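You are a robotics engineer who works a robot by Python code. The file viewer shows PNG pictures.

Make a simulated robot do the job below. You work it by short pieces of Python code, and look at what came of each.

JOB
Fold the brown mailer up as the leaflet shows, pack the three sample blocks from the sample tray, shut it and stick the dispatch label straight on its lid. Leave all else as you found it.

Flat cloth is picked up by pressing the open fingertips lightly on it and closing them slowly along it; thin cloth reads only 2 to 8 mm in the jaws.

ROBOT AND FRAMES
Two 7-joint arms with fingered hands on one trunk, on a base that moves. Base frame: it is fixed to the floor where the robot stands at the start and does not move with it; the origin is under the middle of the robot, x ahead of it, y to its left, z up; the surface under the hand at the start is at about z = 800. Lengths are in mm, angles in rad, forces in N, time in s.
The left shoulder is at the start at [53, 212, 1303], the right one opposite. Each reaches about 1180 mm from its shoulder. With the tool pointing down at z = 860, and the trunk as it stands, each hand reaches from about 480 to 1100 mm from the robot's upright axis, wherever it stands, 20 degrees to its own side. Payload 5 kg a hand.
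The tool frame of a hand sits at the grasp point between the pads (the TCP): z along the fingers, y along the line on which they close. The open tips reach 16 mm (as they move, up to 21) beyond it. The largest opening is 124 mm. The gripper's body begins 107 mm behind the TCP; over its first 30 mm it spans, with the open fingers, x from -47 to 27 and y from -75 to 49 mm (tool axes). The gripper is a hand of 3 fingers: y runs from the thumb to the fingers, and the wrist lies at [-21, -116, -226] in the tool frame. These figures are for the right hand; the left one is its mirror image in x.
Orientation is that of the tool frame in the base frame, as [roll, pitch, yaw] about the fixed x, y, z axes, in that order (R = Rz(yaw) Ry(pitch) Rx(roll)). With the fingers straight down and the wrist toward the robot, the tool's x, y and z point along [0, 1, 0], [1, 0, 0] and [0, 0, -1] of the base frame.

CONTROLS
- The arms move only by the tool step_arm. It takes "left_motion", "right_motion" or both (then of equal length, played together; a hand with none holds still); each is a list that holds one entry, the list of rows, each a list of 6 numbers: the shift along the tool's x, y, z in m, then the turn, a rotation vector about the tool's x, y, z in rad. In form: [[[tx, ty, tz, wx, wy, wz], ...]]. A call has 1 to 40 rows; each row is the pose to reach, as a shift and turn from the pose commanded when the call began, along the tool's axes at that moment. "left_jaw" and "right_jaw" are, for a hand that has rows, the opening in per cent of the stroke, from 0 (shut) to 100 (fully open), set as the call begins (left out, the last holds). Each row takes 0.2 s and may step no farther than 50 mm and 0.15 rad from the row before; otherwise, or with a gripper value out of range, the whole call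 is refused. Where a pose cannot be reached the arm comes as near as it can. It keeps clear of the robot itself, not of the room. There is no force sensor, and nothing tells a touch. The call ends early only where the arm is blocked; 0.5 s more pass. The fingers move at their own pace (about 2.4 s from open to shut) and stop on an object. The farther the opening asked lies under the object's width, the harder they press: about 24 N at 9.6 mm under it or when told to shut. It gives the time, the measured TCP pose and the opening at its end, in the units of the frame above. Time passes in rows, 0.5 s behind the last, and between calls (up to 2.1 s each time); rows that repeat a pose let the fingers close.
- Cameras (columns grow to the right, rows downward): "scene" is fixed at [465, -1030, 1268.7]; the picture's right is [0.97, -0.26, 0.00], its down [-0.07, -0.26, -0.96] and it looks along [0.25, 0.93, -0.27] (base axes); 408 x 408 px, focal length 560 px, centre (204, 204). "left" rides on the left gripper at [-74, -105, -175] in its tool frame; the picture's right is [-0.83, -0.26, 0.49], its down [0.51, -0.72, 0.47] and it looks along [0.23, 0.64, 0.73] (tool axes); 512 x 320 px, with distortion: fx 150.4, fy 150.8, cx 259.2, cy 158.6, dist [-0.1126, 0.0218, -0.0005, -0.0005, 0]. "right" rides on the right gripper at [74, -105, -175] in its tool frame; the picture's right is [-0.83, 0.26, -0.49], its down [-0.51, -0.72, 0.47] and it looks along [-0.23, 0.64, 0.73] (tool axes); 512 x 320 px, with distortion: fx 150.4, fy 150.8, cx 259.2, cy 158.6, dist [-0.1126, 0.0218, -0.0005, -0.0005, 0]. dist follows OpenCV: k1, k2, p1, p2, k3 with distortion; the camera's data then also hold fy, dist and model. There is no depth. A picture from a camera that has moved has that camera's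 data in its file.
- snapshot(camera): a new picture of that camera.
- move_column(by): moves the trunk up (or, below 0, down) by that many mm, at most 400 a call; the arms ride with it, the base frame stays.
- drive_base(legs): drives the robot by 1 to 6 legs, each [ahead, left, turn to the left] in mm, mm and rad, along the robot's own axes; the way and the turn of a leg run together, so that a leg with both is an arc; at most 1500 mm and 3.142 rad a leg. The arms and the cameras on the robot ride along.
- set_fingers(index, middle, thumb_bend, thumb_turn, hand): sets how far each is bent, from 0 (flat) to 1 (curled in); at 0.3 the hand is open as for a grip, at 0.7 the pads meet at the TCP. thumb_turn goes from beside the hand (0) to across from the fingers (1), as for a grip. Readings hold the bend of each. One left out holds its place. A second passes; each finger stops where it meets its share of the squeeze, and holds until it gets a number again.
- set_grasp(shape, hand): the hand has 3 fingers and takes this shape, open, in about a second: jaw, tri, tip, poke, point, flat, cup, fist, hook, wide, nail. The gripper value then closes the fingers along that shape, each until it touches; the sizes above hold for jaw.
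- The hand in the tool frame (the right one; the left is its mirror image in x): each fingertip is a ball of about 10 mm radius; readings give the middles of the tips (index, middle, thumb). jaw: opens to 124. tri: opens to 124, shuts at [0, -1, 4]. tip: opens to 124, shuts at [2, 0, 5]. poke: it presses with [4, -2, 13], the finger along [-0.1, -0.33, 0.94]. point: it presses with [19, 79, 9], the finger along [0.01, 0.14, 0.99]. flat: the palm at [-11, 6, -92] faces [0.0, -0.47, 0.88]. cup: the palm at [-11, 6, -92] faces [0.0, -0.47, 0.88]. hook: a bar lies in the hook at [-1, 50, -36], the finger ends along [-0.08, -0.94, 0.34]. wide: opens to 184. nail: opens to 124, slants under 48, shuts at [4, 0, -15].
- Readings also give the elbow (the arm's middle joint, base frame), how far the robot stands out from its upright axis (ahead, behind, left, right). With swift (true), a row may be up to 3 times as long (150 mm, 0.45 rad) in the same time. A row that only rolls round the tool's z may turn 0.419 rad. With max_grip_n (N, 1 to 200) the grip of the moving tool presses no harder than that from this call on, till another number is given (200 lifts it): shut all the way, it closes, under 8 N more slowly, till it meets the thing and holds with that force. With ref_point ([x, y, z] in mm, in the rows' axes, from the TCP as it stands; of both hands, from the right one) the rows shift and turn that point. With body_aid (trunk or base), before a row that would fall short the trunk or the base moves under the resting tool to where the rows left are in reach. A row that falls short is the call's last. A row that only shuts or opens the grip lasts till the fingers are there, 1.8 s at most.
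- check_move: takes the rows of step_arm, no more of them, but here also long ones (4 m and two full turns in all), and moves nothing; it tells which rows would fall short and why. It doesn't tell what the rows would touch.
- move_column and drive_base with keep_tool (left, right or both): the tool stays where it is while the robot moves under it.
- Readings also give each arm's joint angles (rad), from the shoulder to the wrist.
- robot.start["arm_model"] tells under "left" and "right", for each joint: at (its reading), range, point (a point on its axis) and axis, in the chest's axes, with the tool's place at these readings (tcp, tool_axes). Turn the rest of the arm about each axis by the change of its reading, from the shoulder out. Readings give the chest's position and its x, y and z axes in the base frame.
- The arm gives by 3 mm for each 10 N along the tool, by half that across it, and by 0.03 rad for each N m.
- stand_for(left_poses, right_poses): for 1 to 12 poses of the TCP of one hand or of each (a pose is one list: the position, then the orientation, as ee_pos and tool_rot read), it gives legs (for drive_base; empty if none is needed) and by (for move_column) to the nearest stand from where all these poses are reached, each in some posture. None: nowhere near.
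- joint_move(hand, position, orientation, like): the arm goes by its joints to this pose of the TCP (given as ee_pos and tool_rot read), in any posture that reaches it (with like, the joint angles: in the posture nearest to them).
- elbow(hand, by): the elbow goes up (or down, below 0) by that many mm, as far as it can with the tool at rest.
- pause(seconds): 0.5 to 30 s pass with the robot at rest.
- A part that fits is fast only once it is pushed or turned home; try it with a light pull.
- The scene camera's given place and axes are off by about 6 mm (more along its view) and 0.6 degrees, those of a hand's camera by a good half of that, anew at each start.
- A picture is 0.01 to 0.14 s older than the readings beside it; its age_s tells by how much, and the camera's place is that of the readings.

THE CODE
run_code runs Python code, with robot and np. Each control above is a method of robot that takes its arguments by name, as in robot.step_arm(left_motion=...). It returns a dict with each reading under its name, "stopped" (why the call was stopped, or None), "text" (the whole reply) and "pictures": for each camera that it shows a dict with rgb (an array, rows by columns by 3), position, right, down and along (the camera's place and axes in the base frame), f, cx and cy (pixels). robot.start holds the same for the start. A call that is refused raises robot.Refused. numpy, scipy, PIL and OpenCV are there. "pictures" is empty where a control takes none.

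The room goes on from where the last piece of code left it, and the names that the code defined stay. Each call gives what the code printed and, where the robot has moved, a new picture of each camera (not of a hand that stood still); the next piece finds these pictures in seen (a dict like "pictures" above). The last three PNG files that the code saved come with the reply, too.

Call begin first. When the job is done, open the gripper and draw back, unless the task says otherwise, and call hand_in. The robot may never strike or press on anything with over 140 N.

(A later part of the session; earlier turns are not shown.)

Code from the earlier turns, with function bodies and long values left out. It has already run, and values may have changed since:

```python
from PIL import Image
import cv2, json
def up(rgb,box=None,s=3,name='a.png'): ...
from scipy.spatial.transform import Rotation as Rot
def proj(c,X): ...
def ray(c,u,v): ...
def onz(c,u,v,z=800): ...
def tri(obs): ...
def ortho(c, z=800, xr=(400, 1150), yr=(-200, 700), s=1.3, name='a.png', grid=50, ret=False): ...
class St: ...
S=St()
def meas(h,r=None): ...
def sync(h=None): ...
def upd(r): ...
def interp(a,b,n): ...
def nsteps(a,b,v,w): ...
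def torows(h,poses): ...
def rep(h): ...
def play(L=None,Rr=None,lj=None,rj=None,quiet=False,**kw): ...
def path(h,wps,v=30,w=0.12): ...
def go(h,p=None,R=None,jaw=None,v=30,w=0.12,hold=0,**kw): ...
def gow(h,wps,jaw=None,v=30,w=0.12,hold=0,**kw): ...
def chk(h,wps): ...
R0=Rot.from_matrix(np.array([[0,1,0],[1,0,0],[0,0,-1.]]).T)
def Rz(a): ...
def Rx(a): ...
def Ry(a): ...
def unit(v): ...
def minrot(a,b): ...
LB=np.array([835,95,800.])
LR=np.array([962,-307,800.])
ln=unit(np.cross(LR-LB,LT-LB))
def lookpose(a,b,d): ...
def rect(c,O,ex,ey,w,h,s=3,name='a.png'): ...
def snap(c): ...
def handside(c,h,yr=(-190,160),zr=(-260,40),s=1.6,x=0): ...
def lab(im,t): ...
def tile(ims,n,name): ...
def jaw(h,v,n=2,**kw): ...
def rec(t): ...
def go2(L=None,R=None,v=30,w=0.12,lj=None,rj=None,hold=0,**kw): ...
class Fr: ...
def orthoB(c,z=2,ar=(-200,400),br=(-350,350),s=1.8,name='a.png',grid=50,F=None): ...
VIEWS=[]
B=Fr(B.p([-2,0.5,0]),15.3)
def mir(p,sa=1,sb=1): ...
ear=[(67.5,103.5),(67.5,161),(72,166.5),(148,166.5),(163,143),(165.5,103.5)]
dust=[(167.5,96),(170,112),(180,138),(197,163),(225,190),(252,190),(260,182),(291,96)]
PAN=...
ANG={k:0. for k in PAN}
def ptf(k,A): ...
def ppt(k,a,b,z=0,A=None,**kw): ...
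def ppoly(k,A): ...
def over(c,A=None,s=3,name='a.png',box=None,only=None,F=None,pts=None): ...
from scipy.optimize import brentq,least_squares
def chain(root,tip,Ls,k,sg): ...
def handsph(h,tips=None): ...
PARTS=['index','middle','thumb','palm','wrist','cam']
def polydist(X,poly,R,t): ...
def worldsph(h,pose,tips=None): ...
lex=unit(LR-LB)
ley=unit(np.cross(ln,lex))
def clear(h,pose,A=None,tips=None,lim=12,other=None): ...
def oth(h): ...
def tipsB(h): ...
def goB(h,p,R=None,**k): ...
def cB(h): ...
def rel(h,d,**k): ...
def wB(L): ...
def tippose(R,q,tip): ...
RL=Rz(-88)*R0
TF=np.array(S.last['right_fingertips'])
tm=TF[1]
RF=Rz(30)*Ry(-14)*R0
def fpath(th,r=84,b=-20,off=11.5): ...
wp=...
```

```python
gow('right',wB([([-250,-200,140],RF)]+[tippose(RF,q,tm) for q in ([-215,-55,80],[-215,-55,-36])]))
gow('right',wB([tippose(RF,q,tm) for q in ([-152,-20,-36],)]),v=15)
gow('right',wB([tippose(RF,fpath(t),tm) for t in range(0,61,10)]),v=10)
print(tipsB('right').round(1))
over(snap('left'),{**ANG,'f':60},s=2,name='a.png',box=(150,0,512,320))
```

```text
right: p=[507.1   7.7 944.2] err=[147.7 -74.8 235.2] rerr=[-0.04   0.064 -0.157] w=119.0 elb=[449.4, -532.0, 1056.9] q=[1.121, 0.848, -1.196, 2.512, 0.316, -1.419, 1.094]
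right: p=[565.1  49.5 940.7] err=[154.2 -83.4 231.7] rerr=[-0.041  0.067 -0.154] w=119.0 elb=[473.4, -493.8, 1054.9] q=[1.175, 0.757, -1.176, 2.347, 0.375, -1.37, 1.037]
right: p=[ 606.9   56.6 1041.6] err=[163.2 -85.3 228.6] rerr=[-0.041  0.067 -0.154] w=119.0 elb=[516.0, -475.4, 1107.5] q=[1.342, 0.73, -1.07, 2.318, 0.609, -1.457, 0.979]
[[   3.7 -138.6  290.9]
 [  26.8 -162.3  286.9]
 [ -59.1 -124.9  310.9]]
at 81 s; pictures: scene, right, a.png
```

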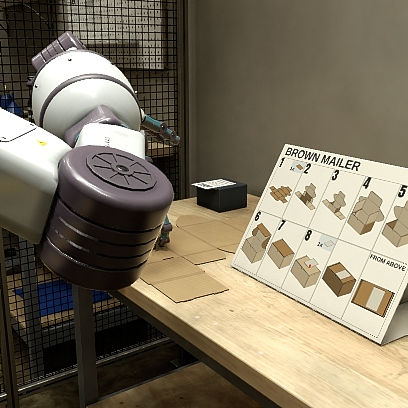

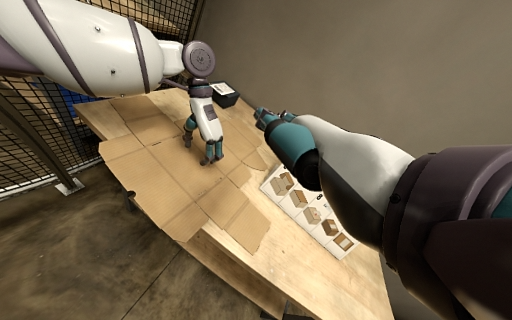

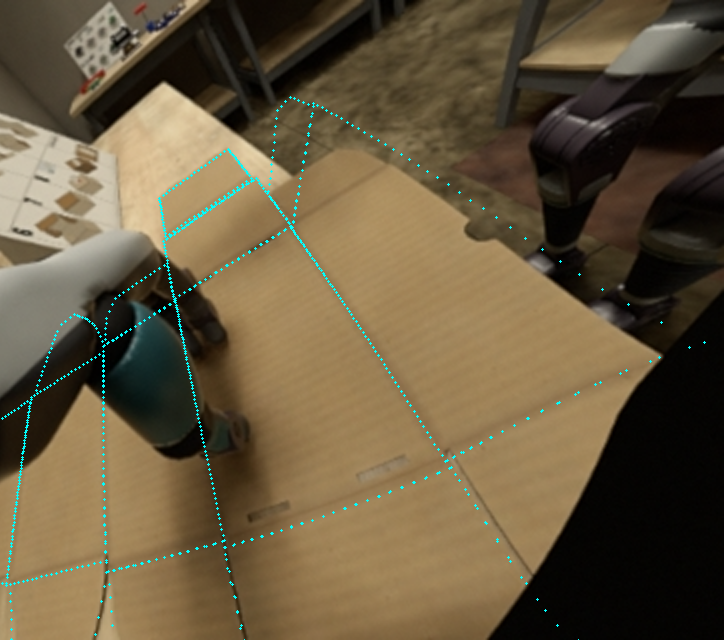

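```python
class Abort(Exception): pass
def play(L=None,Rr=None,lj=None,rj=None,quiet=False,tol=14,pre=True,**kw):
    n=max(len(L or []),len(Rr or []))
    if L: L=list(L)+[L[-1]]*(n-len(L))
    if Rr: Rr=list(Rr)+[Rr[-1]]*(n-len(Rr))
    i=0
    while i<n:
        j=min(n,i+40)
        for h,Q in(('left',L),('right',Rr)):
            if Q:
                for k in range(i,j):
                    if (S.cmd[h][1].inv()*Q[k][1]).magnitude()>2.6: j=k;break
        a={}
        if L: a['left_motion']=torows('left',L[i:j])
        if Rr: a['right_motion']=torows('right',Rr[i:j])
        if pre:
            t=robot.check_move(**a)['text']
            if 'every row is in reach' not in t: raise Abort('CHECK: '+t)
        a.update(kw)
        if L and lj is not None and i==0:a['left_jaw']=lj
        if Rr and rj is not None and i==0:a['right_jaw']=rj
        r=upd(robot.step_arm(**a))
        if L:S.cmd['left']=L[j-1]
        if Rr:S.cmd['right']=Rr[j-1]
        extra=[l for l in r['text'].split('\n') if not l.startswith(('time_s','left_','right_','trunk travel','robot x','stands out','chest ','left joints allow','right joints allow'))]
        if extra: print('TEXT:',extra)
        for h,Q in(('left',L),('right',Rr)):
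            if Q and (r['stopped'] or np.linalg.norm(meas(h)[0]-S.cmd[h][0])>tol or (meas(h)[1].inv()*S.cmd[h][1]).magnitude()>0.08):
                m=rep(h)
                for hh,QQ in(('left',L),('right',Rr)):
                    if QQ: sync(hh)
                raise Abort(f"{r['stopped']} {m}")
        i=j
    if not quiet:
        for h,Q in(('left',L),('right',Rr)):
            if Q: print(rep(h))
    return True
def rep(h):
    p,R=meas(h); pc,Rc=S.cmd[h]
    return f"{h[0]}: B={np.round(B.i(p),1)} err={np.round(B.R.inv().apply(p-pc),1)} rerr={(R*Rc.inv()).magnitude():.3f} w={S.last[h+'_grip_width']} elbB={B.i(S.last[h+'_elbow']).round()} q={np.round(S.last[h+'_joint angles'],2).tolist()}"
sync('right')
wp=[([-190,-230,110],RF),([-270,-200,0],RF)]+[tippose(RF,q,tm) for q in ([-205,-55,-36],[-152,-20,-36])]
print(chk('right',wB(wp)))
for w_ in path('right',wB(wp),40): print(B.i(w_[0]).round(),clear('right',w_,lim=30))
```

```text
every row is in reach
right fingertips at the last pose, as now bent (base frame): [[476.0, 222.0, 768.0], [507.0, 209.0, 764.0], [412.0, 207.0, 782.0]]
[-114. -200.  215.] {}
[-133. -208.  189.] {}
[-152. -215.  163.] {}
[-171. -223.  136.] {}
[-190. -230.  110.] {}
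[-210. -223.   82.] {}
[-230. -215.   55.] {}
[-250. -208.   28.] {}
[-270. -200.    0.] {}
[-282. -176.  -23.] {'f': (29, 'middle'), 'fr': (21, 'middle')}
[-294. -151.  -46.] {'f': (5, 'middle'), 'fr': (7, 'middle')}
[-305. -127.  -68.] {'f': (18, 'middle'), 'fr': (28, 'middle')}
[-317. -103.  -91.] {}
[-291.  -85.  -91.] {'f': (18, 'middle')}
[-264.  -68.  -91.] {'f': (0, 'middle')}
at 81 s; pictures: scene
```

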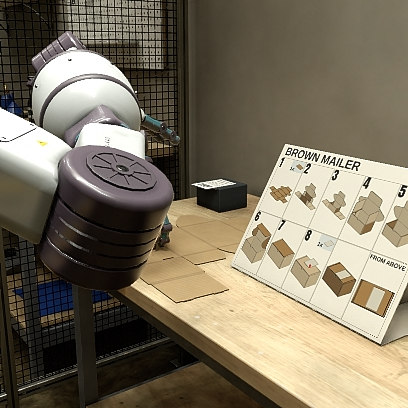

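```python
wp=[([-190,-230,110],RF),([-270,-200,0],RF),([-315,-150,-35],RF)]+[tippose(RF,q,tm) for q in ([-205,-55,-36],)]
gow('right',wB(wp))
gow('right',wB([tippose(RF,q,tm) for q in ([-152,-20,-36],)]),v=15)
gow('right',wB([tippose(RF,fpath(t),tm) for t in range(0,61,10)]),v=10)
print(tipsB('right').round(1))
over(snap('left'),{**ANG,'f':60},s=2,name='a.png',box=(150,0,512,320))
```

```text
r: B=[-318.1 -101.8  -90. ] err=[-0.8  0.9  1. ] rerr=0.003 w=119.0 elbB=[-521. -641.  117.] q=[0.66, 0.64, -1.4, 2.2, -0.37, -1.11, 1.09]
r: B=[-263.4  -66.4  -90.6] err=[0.9 1.3 0.4] rerr=0.002 w=119.0 elbB=[-483. -601.  108.] q=[0.74, 0.55, -1.38, 2.11, -0.28, -1.1, 1.06]
r: B=[-231.   -67.5   12.7] err=[-0.8  0.2 -0.3] rerr=0.006 w=119.0 elbB=[-434. -601.  128.] q=[0.86, 0.54, -1.31, 2.25, -0.08, -1.26, 0.96]
[[-145.2    0.3   69.7]
 [-118.5  -19.3   65.3]
 [-210.6    3.7   85.4]]
at 90 s; pictures: scene, right, left, a.png
```

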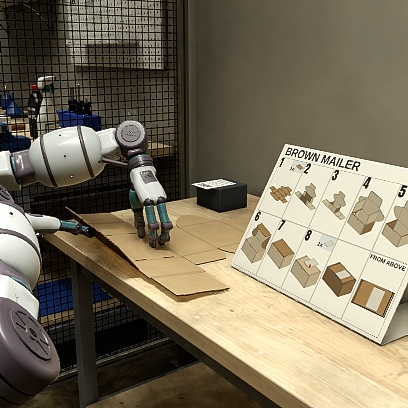

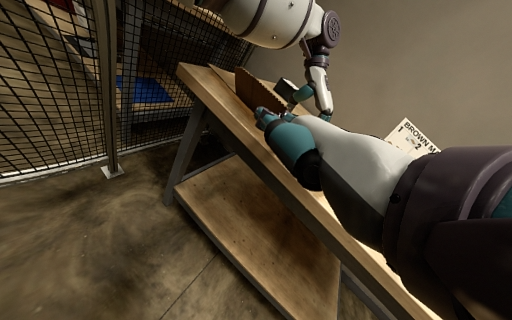

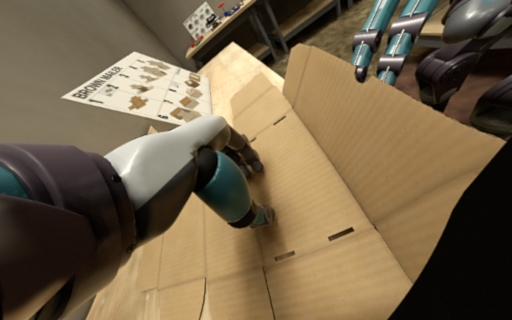

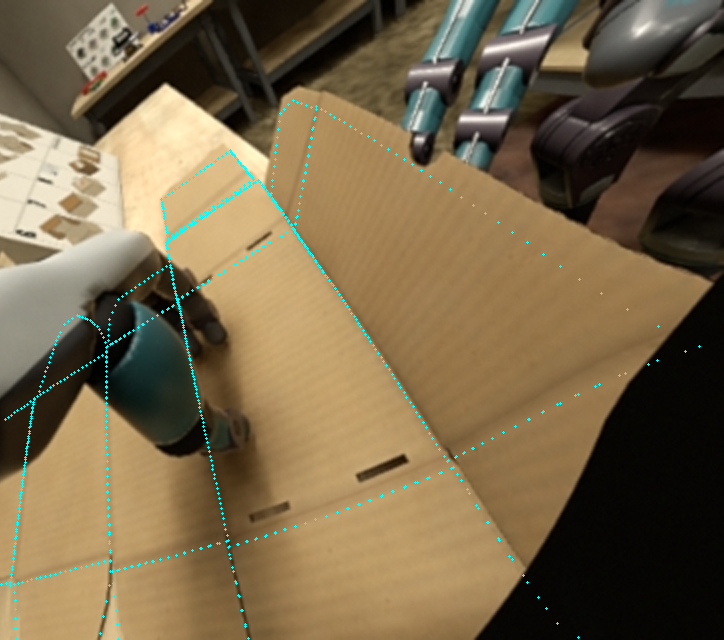

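```python
print(tipsB('left').round(1),rep('left'))
cl=snap('left');cs=snap('scene')
up(cs['rgb'],(40,170,260,320),5,'b.png')
gow('right',wB([tippose(RF,fpath(60)+[-70,-20,0],tm)]),v=10)
over(snap('left'),{**ANG,'f':30},s=2,name='a.png',box=(150,0,512,320))
over(snap('scene'),{**ANG,'f':30},s=5,name='c.png',box=(40,170,260,320))
```

```text
[[ 31.  -28.5  18.7]
 [ 54.5 -27.2  20. ]
 [ 37.1  48.2  19.5]] l: B=[38.   9.2 23.1] err=[ 0.  -0.8  7.6] rerr=0.011 w=56.0 elbB=[-364.  255.  177.] q=[1.0, 0.5, -0.48, 1.41, 1.28, -1.52, -1.13]
r: B=[-300.2  -86.8   14.3] err=[0.  0.9 1.3] rerr=0.003 w=119.0 elbB=[-477. -621.  121.] q=[0.77, 0.59, -1.36, 2.37, -0.21, -1.32, 1.0]
at 92 s; pictures: scene, right, left, b.png, a.png, c.png
```

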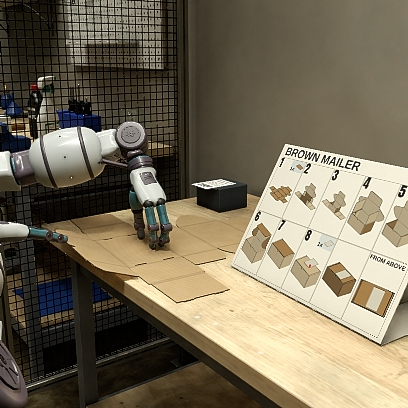

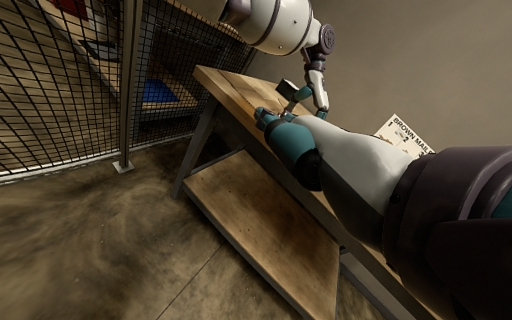

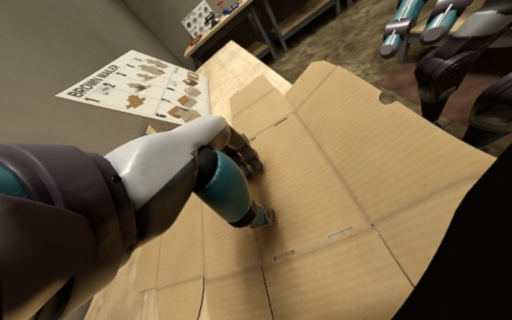

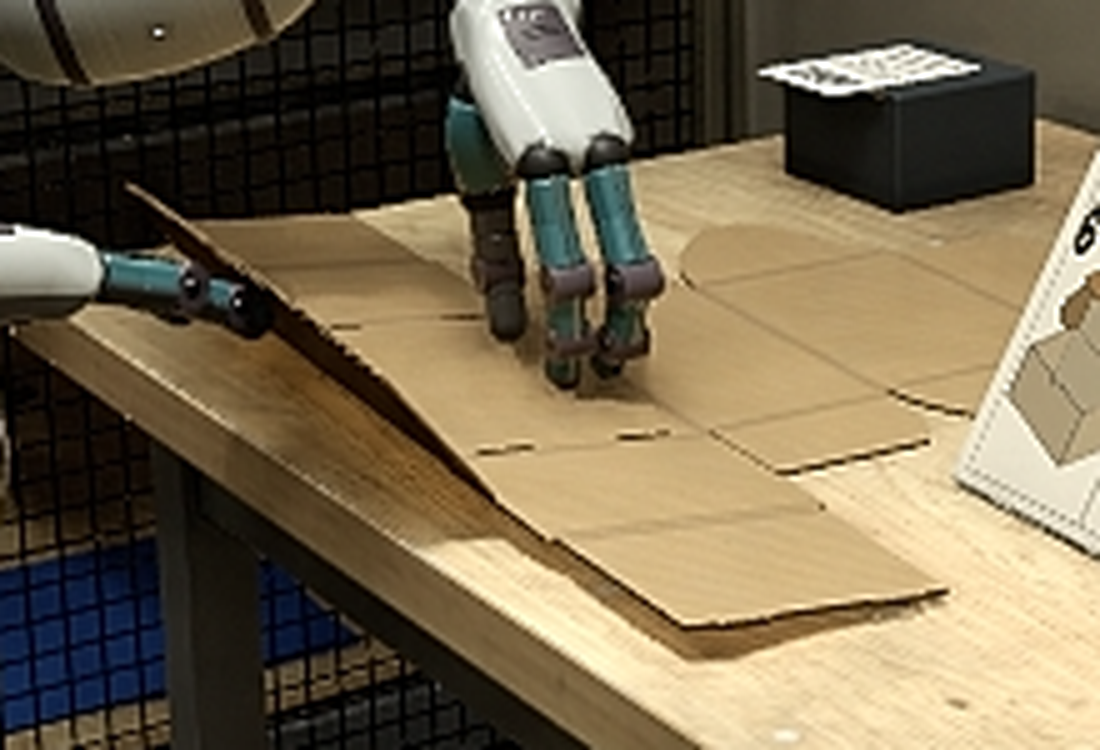

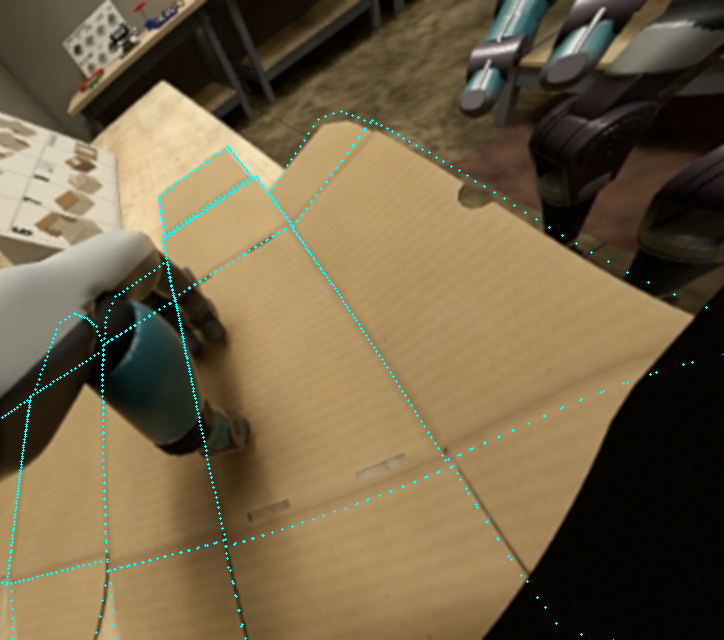

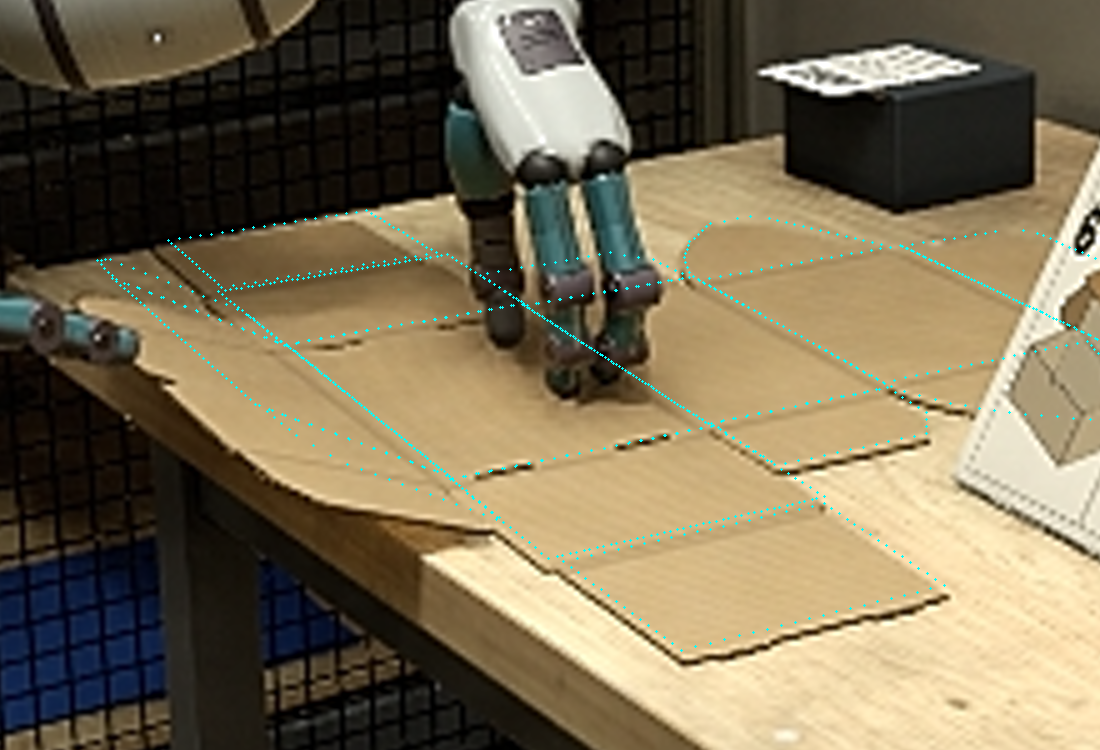

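```python
gow('right',wB([tippose(RF,q,tm) for q in ([-195,-35,20],[-185,-25,0],[-158,-22,0])]),v=15)
ths=np.arange(10,129,6.55)
gow('right',wB([tippose(RF,fpath(t,r=92-0.2*(t-10),b=-22),tm) for t in ths]),v=10,hold=4)
print(rep('left'))
over(snap('left'),{**ANG,'f':128},s=2,name='a.png',box=(150,0,512,320))
gow('right',wB([tippose(RF,fpath(t,r=70,b=-22),tm) for t in (115,100,85)]+[tippose(RF,[-150,-40,75],tm)]),v=10,hold=5)
over(snap('left'),{**ANG,'f':85},s=2,name='b.png',box=(150,0,512,320))
```

```text
r: B=[-269.7  -68.5  -55.7] err=[ 0.6  1.2 -0.7] rerr=0.006 w=119.0 elbB=[-474. -607.  115.] q=[0.77, 0.56, -1.38, 2.19, -0.24, -1.18, 1.04]
r: B=[-145.9  -68.5    9.8] err=[-0.6  1.2  2.8] rerr=0.013 w=119.0 elbB=[-395. -597.  153.] q=[0.96, 0.53, -1.26, 2.1, 0.04, -1.14, 0.93]
l: B=[37.9  9.  19. ] err=[-0.1 -1.   3.5] rerr=0.007 w=55.8 elbB=[-363.  253.  174.] q=[1.0, 0.5, -0.49, 1.41, 1.28, -1.52, -1.13]
r: B=[-262.3  -86.4   20.6] err=[-0.1  1.3  0.6] rerr=0.003 w=119.0 elbB=[-454. -622.  134.] q=[0.83, 0.59, -1.33, 2.34, -0.12, -1.29, 0.98]
at 103 s; pictures: scene, right, a.png, b.png
```

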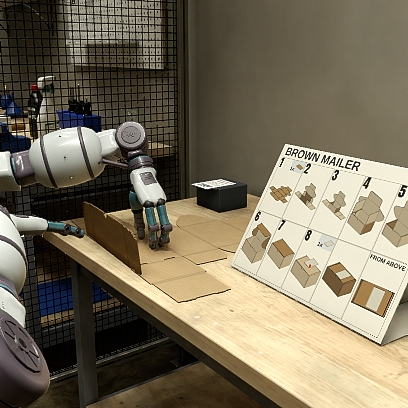

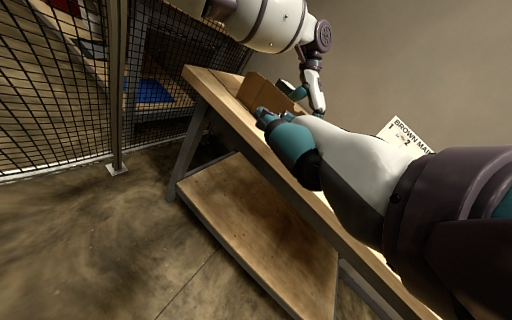

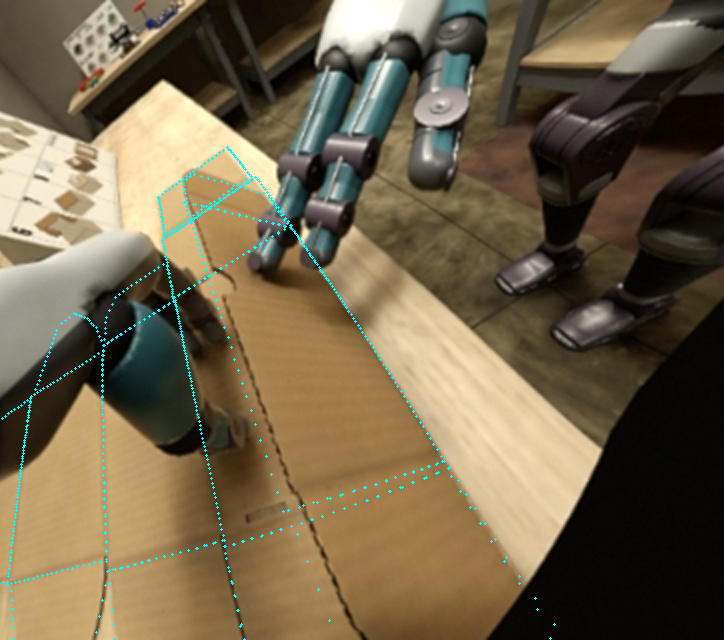

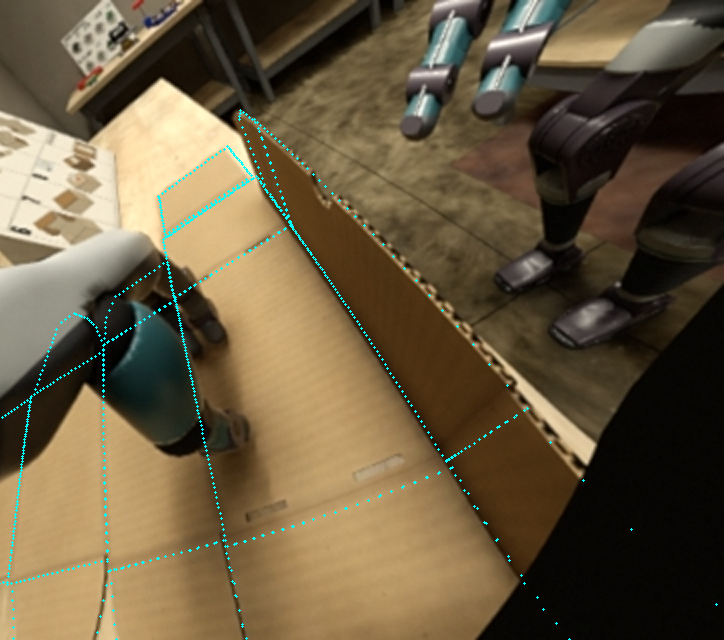

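```python
def segdist(c,u,v,p0,p1):
    uv=proj(c,np.linspace(p0,p1,60));d=np.linalg.norm(uv-[u,v],axis=1);i=int(np.nanargmin(d))
    i=min(max(i,1),58);e=unit(uv[i+1]-uv[i-1]);w=np.array([u,v])-uv[i]
    return e[0]*w[1]-e[1]*w[0]
def fit(obs,keys,A=None,frame=False):
    # obs: (cam,u,v,panel,(a,b)) point or (cam,u,v,panel,(a,b),(a,b)) edge
    A=dict(A or ANG)
    def un(x):
        AA={**A,**dict(zip(keys,x))};F=Fr(B.p([x[-3],x[-2],0]),B.yaw+x[-1]) if frame else B
        return AA,F
    def res(x):
        AA,F=un(x);r=[]
        for o in obs:
            c,u,v,k=o[:4];Q=[F.p(ppt(k,*q,A=AA)) for q in o[4:]]
            r+=list(proj(c,Q[0])-[u,v]) if len(Q)==1 else [segdist(c,u,v,*Q)]
        return np.array(r)
    s=least_squares(res,[A[k] for k in keys]+([0.1,0.1,0.1] if frame else []),diff_step=None,x_scale=1.)
    print(dict(zip(keys+['da','db','dyaw'],s.x.round(1).tolist())),'res',s.fun.round(1));return un(s.x)
cl=S.pics['left']
fit([(cl,150+510/2,383/2,'f',(-167.5,-100),(-167.5,110)),(cl,150+400/2,262/2,'f',(-167.5,-100),(-167.5,110))],['f'],{**ANG,'f':85})
gow('right',wB([tippose(RF,fpath(t,r=92-0.2*(t-30),b=-22),tm) for t in (80,90,100,110,120,127,131)]),v=10,hold=4)
gow('right',wB([tippose(RF,fpath(t,r=92-0.2*(t-30),b=-22),tm) for t in (115,100,85)]+[tippose(RF,[-150,-40,75],tm)]),v=10,hold=5)
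upd(robot.pause(seconds=5))
over(snap('left'),{**ANG,'f':90},s=3,name='b.png',box=(230,30,480,320))
```

```text
{'f': 84.7} res [-0.4  0.5]
r: B=[-141.4  -69.8    7.9] err=[-1.5 -0.1  0.2] rerr=0.010 w=119.0 elbB=[-396. -597.  149.] q=[0.96, 0.53, -1.26, 2.09, 0.05, -1.13, 0.92]
r: B=[-261.7  -87.6   18.7] err=[ 0.5  0.1 -1.3] rerr=0.004 w=119.0 elbB=[-451. -622.  134.] q=[0.83, 0.59, -1.33, 2.33, -0.12, -1.29, 0.98]
at 117 s; pictures: scene, b.png
```

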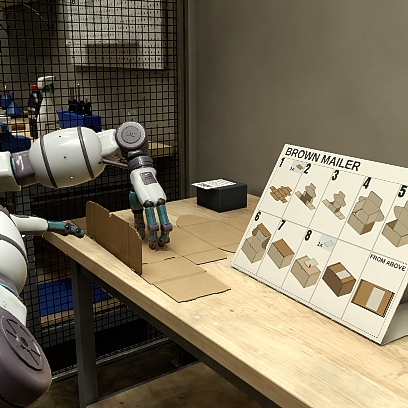

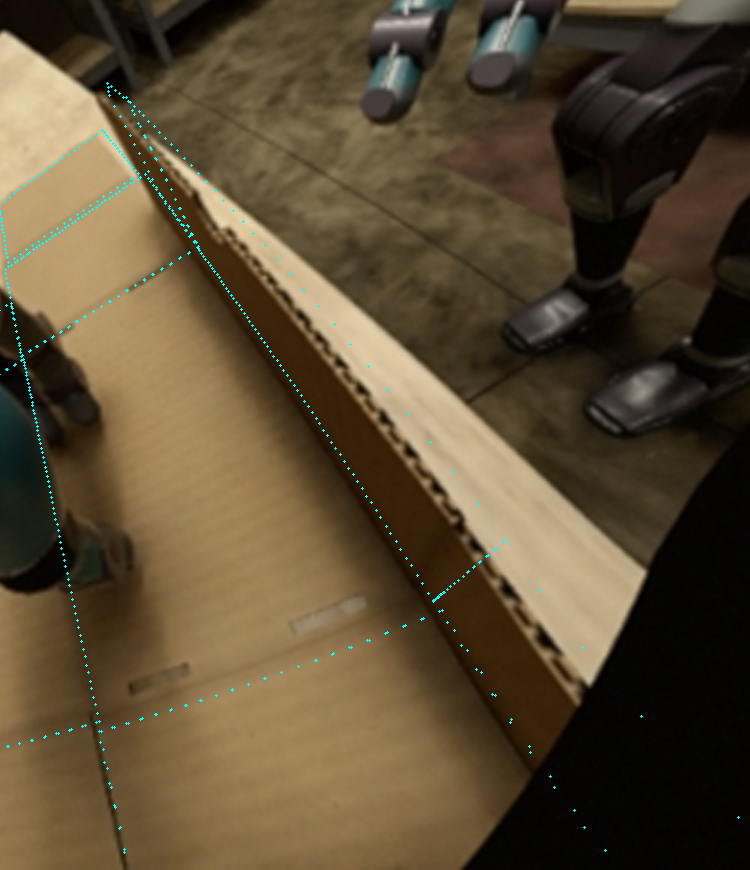

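```python
cl=S.pics['left']
A,F=fit([(cl,230+468/3,30+530/3,'f',(-167.5,-100),(-167.5,110)),(cl,230+300/3,30+310/3,'f',(-167.5,-100),(-167.5,110)),(cl,230+95/3,30+715/3,'base',(66,105)),(cl,230+330/3,30+615/3,'base',(-34,101)),(cl,230+160/3,30+678/3,'base',(34,101)),(cl,230+22/3,30+355/3,'base',(66,-105))],['f'],{**ANG,'f':90},frame=True)
up(snap('scene')['rgb'],(60,180,240,310),6,'a.png')
```

```text
{'f': 91.5, 'da': 1.3, 'db': -5.2, 'dyaw': 0.2} res [ 0.2 -0.3  0.1 -0.8 -0.2  0.5  0.5  0.4 -0.6 -0.4]
at 117 s; pictures: a.png
```

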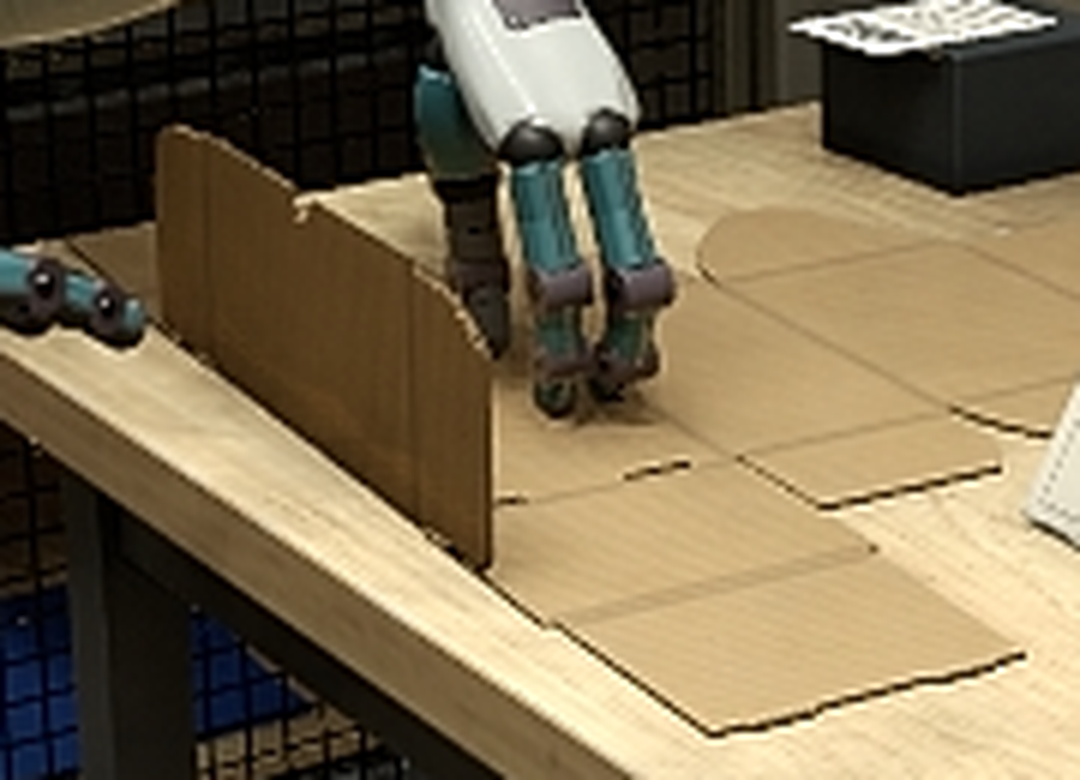

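```python
ANG['f']=91
gow('right',wB([([-250,-200,60],RF),([-130,-220,150],R0)]))
upd(robot.set_grasp(shape='nail',hand='right'));jaw('right',35,10)
c0=snap('right')
rel('left',[-45,40,0],v=5)
c1=snap('right')
im0=orthoB(c0,ar=(-150,400),br=(-200,380),s=1.2,name=None);im1=orthoB(c1,ar=(-150,400),br=(-200,380),s=1.2,name=None)
tile([im0,im1],2,'a.png')
```

```text
r: B=[-130.9 -218.6  150.4] err=[-0.9  1.4  0.4] rerr=0.009 w=119.0 elbB=[-358. -641.  217.] q=[1.11, 0.63, -1.01, 2.31, 0.42, -1.78, 1.18]
l: B=[-6.2 49.  18.5] err=[ 0.8 -1.   3. ] rerr=0.007 w=56.5 elbB=[-406.  291.  168.] q=[0.9, 0.59, -0.44, 1.54, 1.32, -1.53, -1.12]
at 127 s; pictures: scene, right, left, a.png
```

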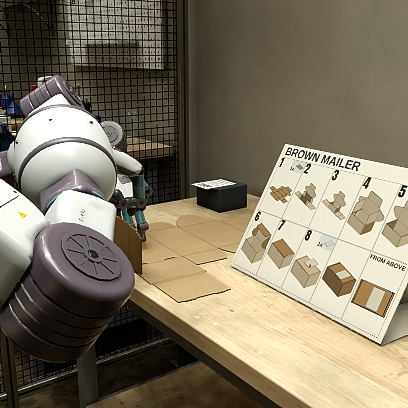

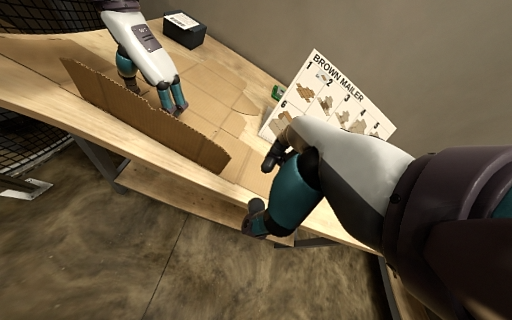

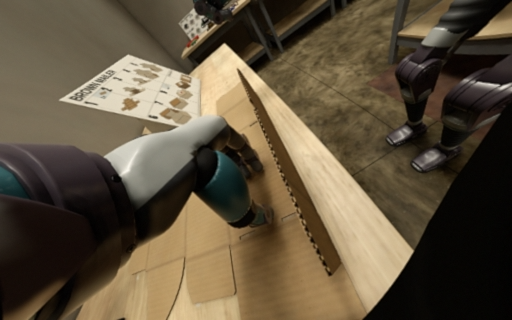

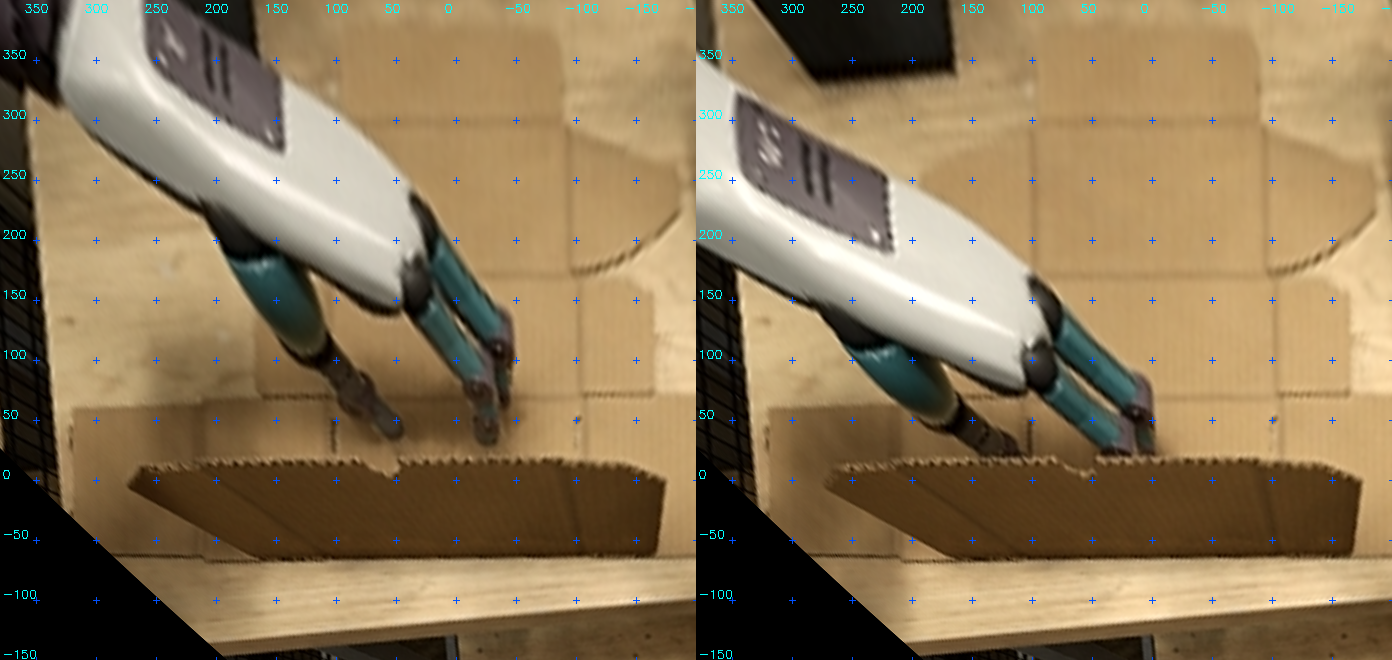

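```python
upd(robot.set_fingers(thumb_turn=0.0,thumb_bend=0.3,hand='right'));upd(robot.pause(seconds=1.5))
print(S.last['right_fingertips'],S.last['right_bend'])
print(chk('right',wB([([100,-100,150],R0),([360,-50,80],R0),([360,-50,5],R0)])))
r=robot.stand_for(left_poses=[[*S.cmd['left'][0],*S.cmd['left'][1].as_euler('xyz')]],right_poses=[[*B.p([360,-50,5]),*(B.R*R0).as_euler('xyz')]]);print(r['text'])
```

```text
[[4.5, 32.4, -15.0], [-13.4, -3.8, -56.4], [48.2, -74.0, -3.2]] [0.66, 0.93, 0.33, 0.74]
right hand would fall short: row 4, 5 (row 4: the arm is stretched; short by 40.0 mm and 0.0 rad; the last pose is in reach with the trunk moved by -150.0 mm; with body_aid the robot looks for a place from which the rows are in reach)
right fingertips at the last pose, as now bent (base frame): [[1039.0, 327.0, 821.0], [1008.0, 301.0, 863.0], [925.0, 342.0, 810.0]]
legs: [[225.0, 150.0, 0.0]]
by: 0.0
at 130 s; pictures: scene, right
```

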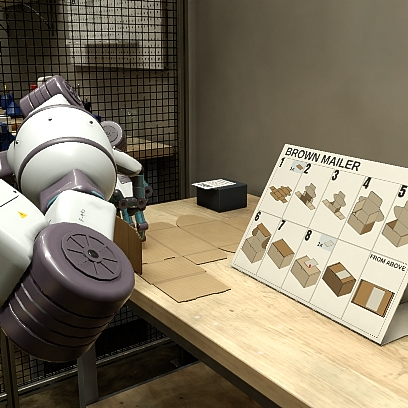

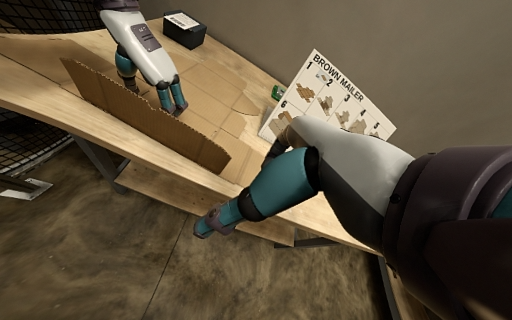

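```python
upd(robot.set_fingers(thumb_turn=1.0,thumb_bend=1.0,hand='right'));upd(robot.pause(seconds=1.5))
print(S.last['right_fingertips'],S.last['right_bend'])
goB('right',[20,-200,180],R0)
r=upd(robot.move_column(by=-170,keep_tool='both'));print(r['stopped'],B.i(r['chest position']),r['chest axes'])
print(rep('left'));print(rep('right'))
print(chk('right',wB([([100,-100,150],R0),([365,-50,80],R0),([365,-50,5],R0)])))
```

```text
[[3.0, 36.1, -14.6], [-13.3, -2.6, -57.1], [9.4, 23.2, -14.6]] [0.62, 0.93, 0.92, 1.0]
r: B=[  19.8 -201.6  180.5] err=[-0.2 -1.6  0.5] rerr=0.005 w=0.5 elbB=[-290. -590.  253.] q=[1.28, 0.5, -0.97, 1.94, 0.51, -1.65, 1.02]
None [-623.53861431 -171.29420271  340.7       ] [[0.801, 0.2145, -0.5589], [-0.2586, 0.966, 0.0002], [0.5399, 0.1444, 0.8292]]
l: B=[-7.2 48.6 19.3] err=[-0.2 -1.4  3.8] rerr=0.004 w=55.3 elbB=[-348.  318.   33.] q=[1.22, 0.64, -0.33, 1.78, 1.43, -1.74, -0.86]
r: B=[  19.1 -199.6  181.2] err=[-0.9  0.4  1.2] rerr=0.008 w=0.5 elbB=[-204. -559.  137.] q=[1.66, 0.42, -0.8, 2.05, 0.65, -1.97, 0.99]
every row is in reach
right fingertips at the last pose, as now bent (base frame): [[1047.0, 328.0, 821.0], [1014.0, 303.0, 863.0], [1032.0, 332.0, 820.0]]
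at 137 s; pictures: scene, right
```

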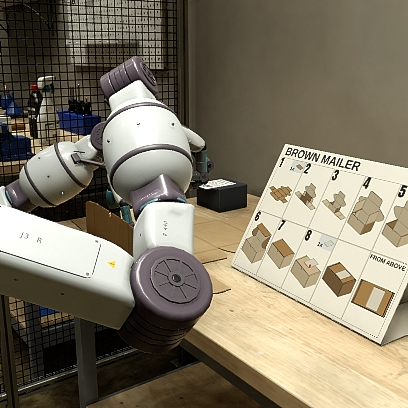

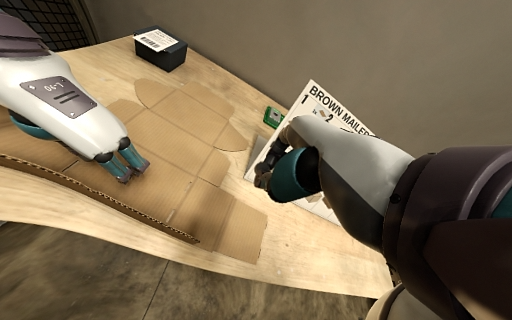

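```python
upd(robot.set_grasp(shape='nail',hand='right'));upd(robot.pause(seconds=1));jaw('right',35,10)
upd(robot.set_fingers(thumb_bend=0.0,hand='right'));upd(robot.pause(seconds=1.0))
print(S.last['right_fingertips'],S.last['right_bend'])
wp=wB([([100,-100,170],R0),([250,-50,110],R0),([365,-50,60],R0),([365,-50,22],R0)])
for w_ in path('right',wp,60): print(B.i(w_[0]).round(),clear('right',w_,lim=60,other=oth('right')))
gow('right',wp)
print(tipsB('right').round(1))
c=snap('right');over(c,s=4,box=(150,80,330,280),name='a.png',only=['t','lid'],pts=tipsB('right'))
```

```text
[[3.5, 31.2, -15.2], [-12.5, -4.5, -57.9], [-15.7, -87.2, -8.4]] [0.67, 0.93, 0.0, 1.0]
[  47. -167.  177.] {}
[  73. -133.  173.] {}
[ 100. -100.  170.] {}
[150. -83. 150.] {}
[200. -67. 130.] {}
[250. -50. 110.] {}
[288. -50.  93.] {}
[327. -50.  77.] {}
[365. -50.  60.] {'lid': (56, 'thumb'), 't': (59, 'thumb'), 'table': (58, 'thumb')}
[365. -50.  22.] {'lid': (18, 'thumb'), 'dr': (31, 'thumb'), 't': (24, 'thumb'), 'table': (20, 'thumb')}
r: B=[365.2 -49.8  23.2] err=[0.2 0.2 1.2] rerr=0.005 w=111.9 elbB=[-142. -276.  272.] q=[2.02, -0.16, -1.35, 0.41, 0.9, -1.0, 0.68]
[[396.3 -46.2  38.5]
 [360.4 -62.3  81.1]
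 [271.2 -67.   33.6]]
at 151 s; pictures: scene, right, a.png
```

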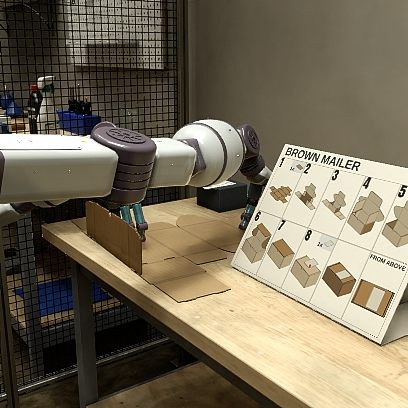

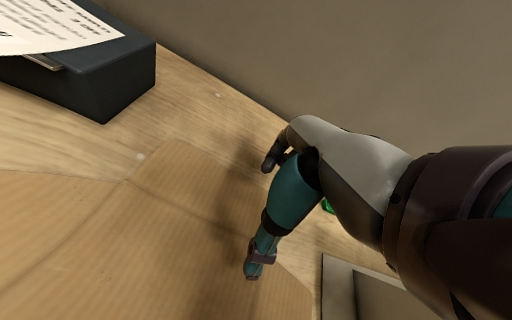

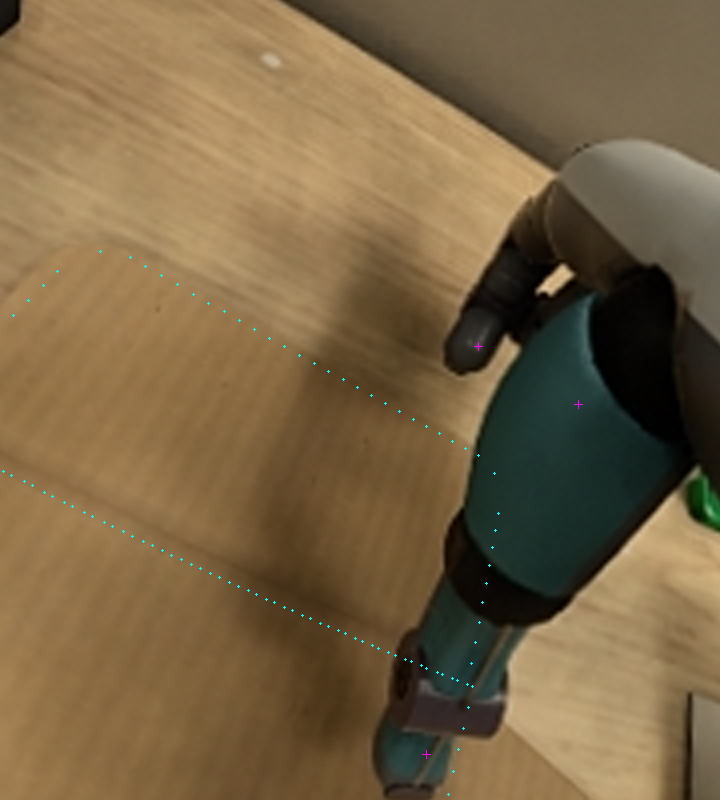

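```python
RN=Ry(5.5)*R0
ti=np.array(S.last['right_fingertips'][0])
def gotip(h,q,R,tip,**k): return goB(h,*tippose(R,q,tip),**k)
gotip('right',[394,-50,22],RN,ti,v=8);print(tipsB('right').round(1))
for z in [17,15,13,11,9]:
    gotip('right',[394,-50,z],RN,ti,quiet=True);T=tipsB('right');print(z,B.i(meas('right')[0]).round(1),(B.i(meas('right')[0])-cB('right')[0]).round(1),T[0].round(1),T[2,2].round(1),S.last['right_fingertips'][0])
```

```text
Traceback (most recent call last):
  File "code27", line 4, in gotip
    def gotip(h,q,R,tip,**k): return goB(h,*tippose(R,q,tip),**k)
                                     ~~~^^^^^^^^^^^^^^^^^^^^^^^^^
  File "code14", line 4, in goB
    def goB(h,p,R=None,**k): return go(h,B.p(p) if p is not None else None,None if R is None else B.R*R,**k)
                                    ~~^^^^^^^^^^^^^^^^^^^^^^^^^^^^^^^^^^^^^^^^^^^^^^^^^^^^^^^^^^^^^^^^^^^^^^
  File "code4", line 65, in go
    return play(L=Q,lj=jaw,**kw) if h=='left' else play(Rr=Q,rj=jaw,**kw)
                                                   ~~~~^^^^^^^^^^^^^^^^^^
  File "code17", line 19, in play
    if 'every row is in reach' not in t: raise Abort('CHECK: '+t)
                                         ^^^^^^^^^^^^^^^^^^^^^^^^
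Abort: CHECK: right hand would fall short: row 2 (row 2: the arm is stretched; short by 5.0 mm and 0.035 rad; the last pose is in reach with the trunk moved by -50.0 mm; with body_aid the robot looks for a place from which the rows are in reach)
right fingertips at the last pose, as now bent (base frame): [[1041.0, 323.0, 823.0], [1015.0, 299.0, 868.0], [926.0, 271.0, 831.0]]
at 151 s; pictures: scene
```

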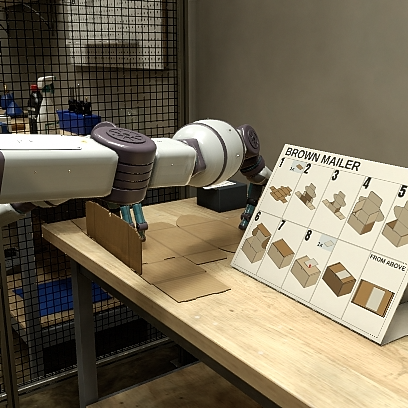

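```python
rel('right',[-15,0,25])
r=upd(robot.drive_base(legs=[[70,0,0]],keep_tool='both'));print(r['stopped'],r['robot x, y, heading'],r['stands out'])
print(rep('left'));print(rep('right'))
gotip('right',[394,-50,22],RN,ti,v=8);print(tipsB('right').round(1))
for z in [17,15,13,11,9]:
    gotip('right',[394,-50,z],RN,ti,quiet=True);T=tipsB('right');print(z,B.i(meas('right')[0]).round(1),(B.i(meas('right')[0])-cB('right')[0]).round(1),T[0].round(1),T[2,2].round(1),S.last['right_fingertips'][0])
```

```text
r: B=[349.7 -50.2  48. ] err=[-0.3 -0.2  1. ] rerr=0.009 w=112.0 elbB=[-135. -323.  279.] q=[2.04, -0.06, -1.4, 0.63, 0.92, -1.08, 0.78]
None [87.8, -59.1, 0.259] [1057.0, 291.0, 612.0, 315.0]
l: B=[-5.7 48.9 19.2] err=[ 1.3 -1.1  3.7] rerr=0.004 w=56.3 elbB=[-328.  346.   21.] q=[1.09, 0.71, -0.27, 1.98, 1.47, -1.72, -0.78]
r: B=[349.1 -50.8  47.3] err=[-0.9 -0.8  0.3] rerr=0.003 w=112.0 elbB=[ -61. -403.  267.] q=[2.02, 0.11, -1.44, 1.05, 0.85, -1.22, 1.01]
r: B=[362.1 -55.    9. ] err=[ 0.6 -1.5 -0.9] rerr=0.005 w=112.0 elbB=[ -63. -370.  252.] q=[1.99, 0.04, -1.41, 0.87, 0.92, -1.2, 0.89]
[[394.6 -51.5  21.3]
 [362.9 -67.6  67. ]
 [269.5 -72.   28.3]]
17 [360.7 -53.4   4.5] [-0.7  0.1 -0.4] [393.2 -50.   16.8] 23.8 [3.5, 31.2, -15.2]
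15 [361.7 -53.4   4.1] [0.2 0.1 1.2] [394.2 -49.9  16.4] 23.4 [3.5, 31.2, -15.2]
13 [361.7 -54.3   0.7] [ 0.3 -0.8 -0.2] [394.2 -50.9  13. ] 20.0 [3.5, 31.2, -15.2]
11 [360.6 -53.7  -0.7] [-0.9 -0.2  0.4] [393.  -50.2  11.6] 18.6 [3.5, 31.2, -15.2]
9 [360.2 -55.7  -2.4] [-1.3 -2.2  0.7] [392.7 -52.2  10. ] 16.7 [3.5, 31.2, -15.2]
at 159 s; pictures: scene, right
```

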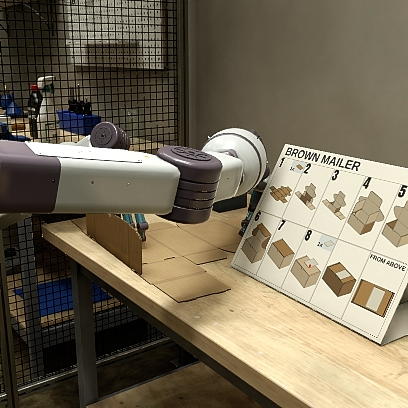

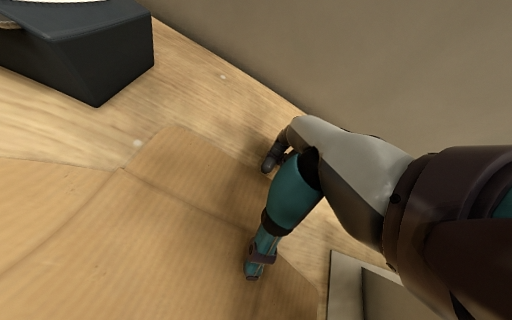

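```python
def st(h='right',i=0):
    T=tipsB(h);print('cmd',cB(h)[0].round(1),'err',(B.i(meas(h)[0])-cB(h)[0]).round(1),'tip',T[i].round(1),S.last[h+'_fingertips'][i])
gotip('right',[394,-50,7.5],RN,ti,quiet=True);st()
ims=[]
def crop(c,box,s): return cv2.resize(np.asarray(c['rgb'])[box[1]:box[3],box[0]:box[2]].astype(np.uint8),None,fx=s,fy=s,interpolation=cv2.INTER_CUBIC)
for a in [389,386,383]:
    gotip('right',[a,-50,7.5],RN,ti,quiet=True,v=2);st();ims.append(crop(snap('right'),(220,120,310,210),6))
tile(ims,3,'a.png')
```

```text
cmd [361.5 -53.5  -4.6] err [-1.1 -2.2  1.7] tip [392.8 -52.    9.7] [3.7, 31.1, -15.4]
cmd [356.5 -53.5  -4.6] err [-0.5  0.1  1.8] tip [389.8 -50.5   8.6] [2.9, 32.7, -14.3]
cmd [353.5 -53.5  -4.6] err [-0.  -1.2  2.2] tip [387.8 -51.9   9.6] [2.8, 33.2, -15.0]
cmd [350.5 -53.5  -4.6] err [ 0.9 -2.   1.6] tip [385.7 -52.8   9. ] [2.8, 33.2, -15.0]
at 162 s; pictures: scene, right, a.png
```

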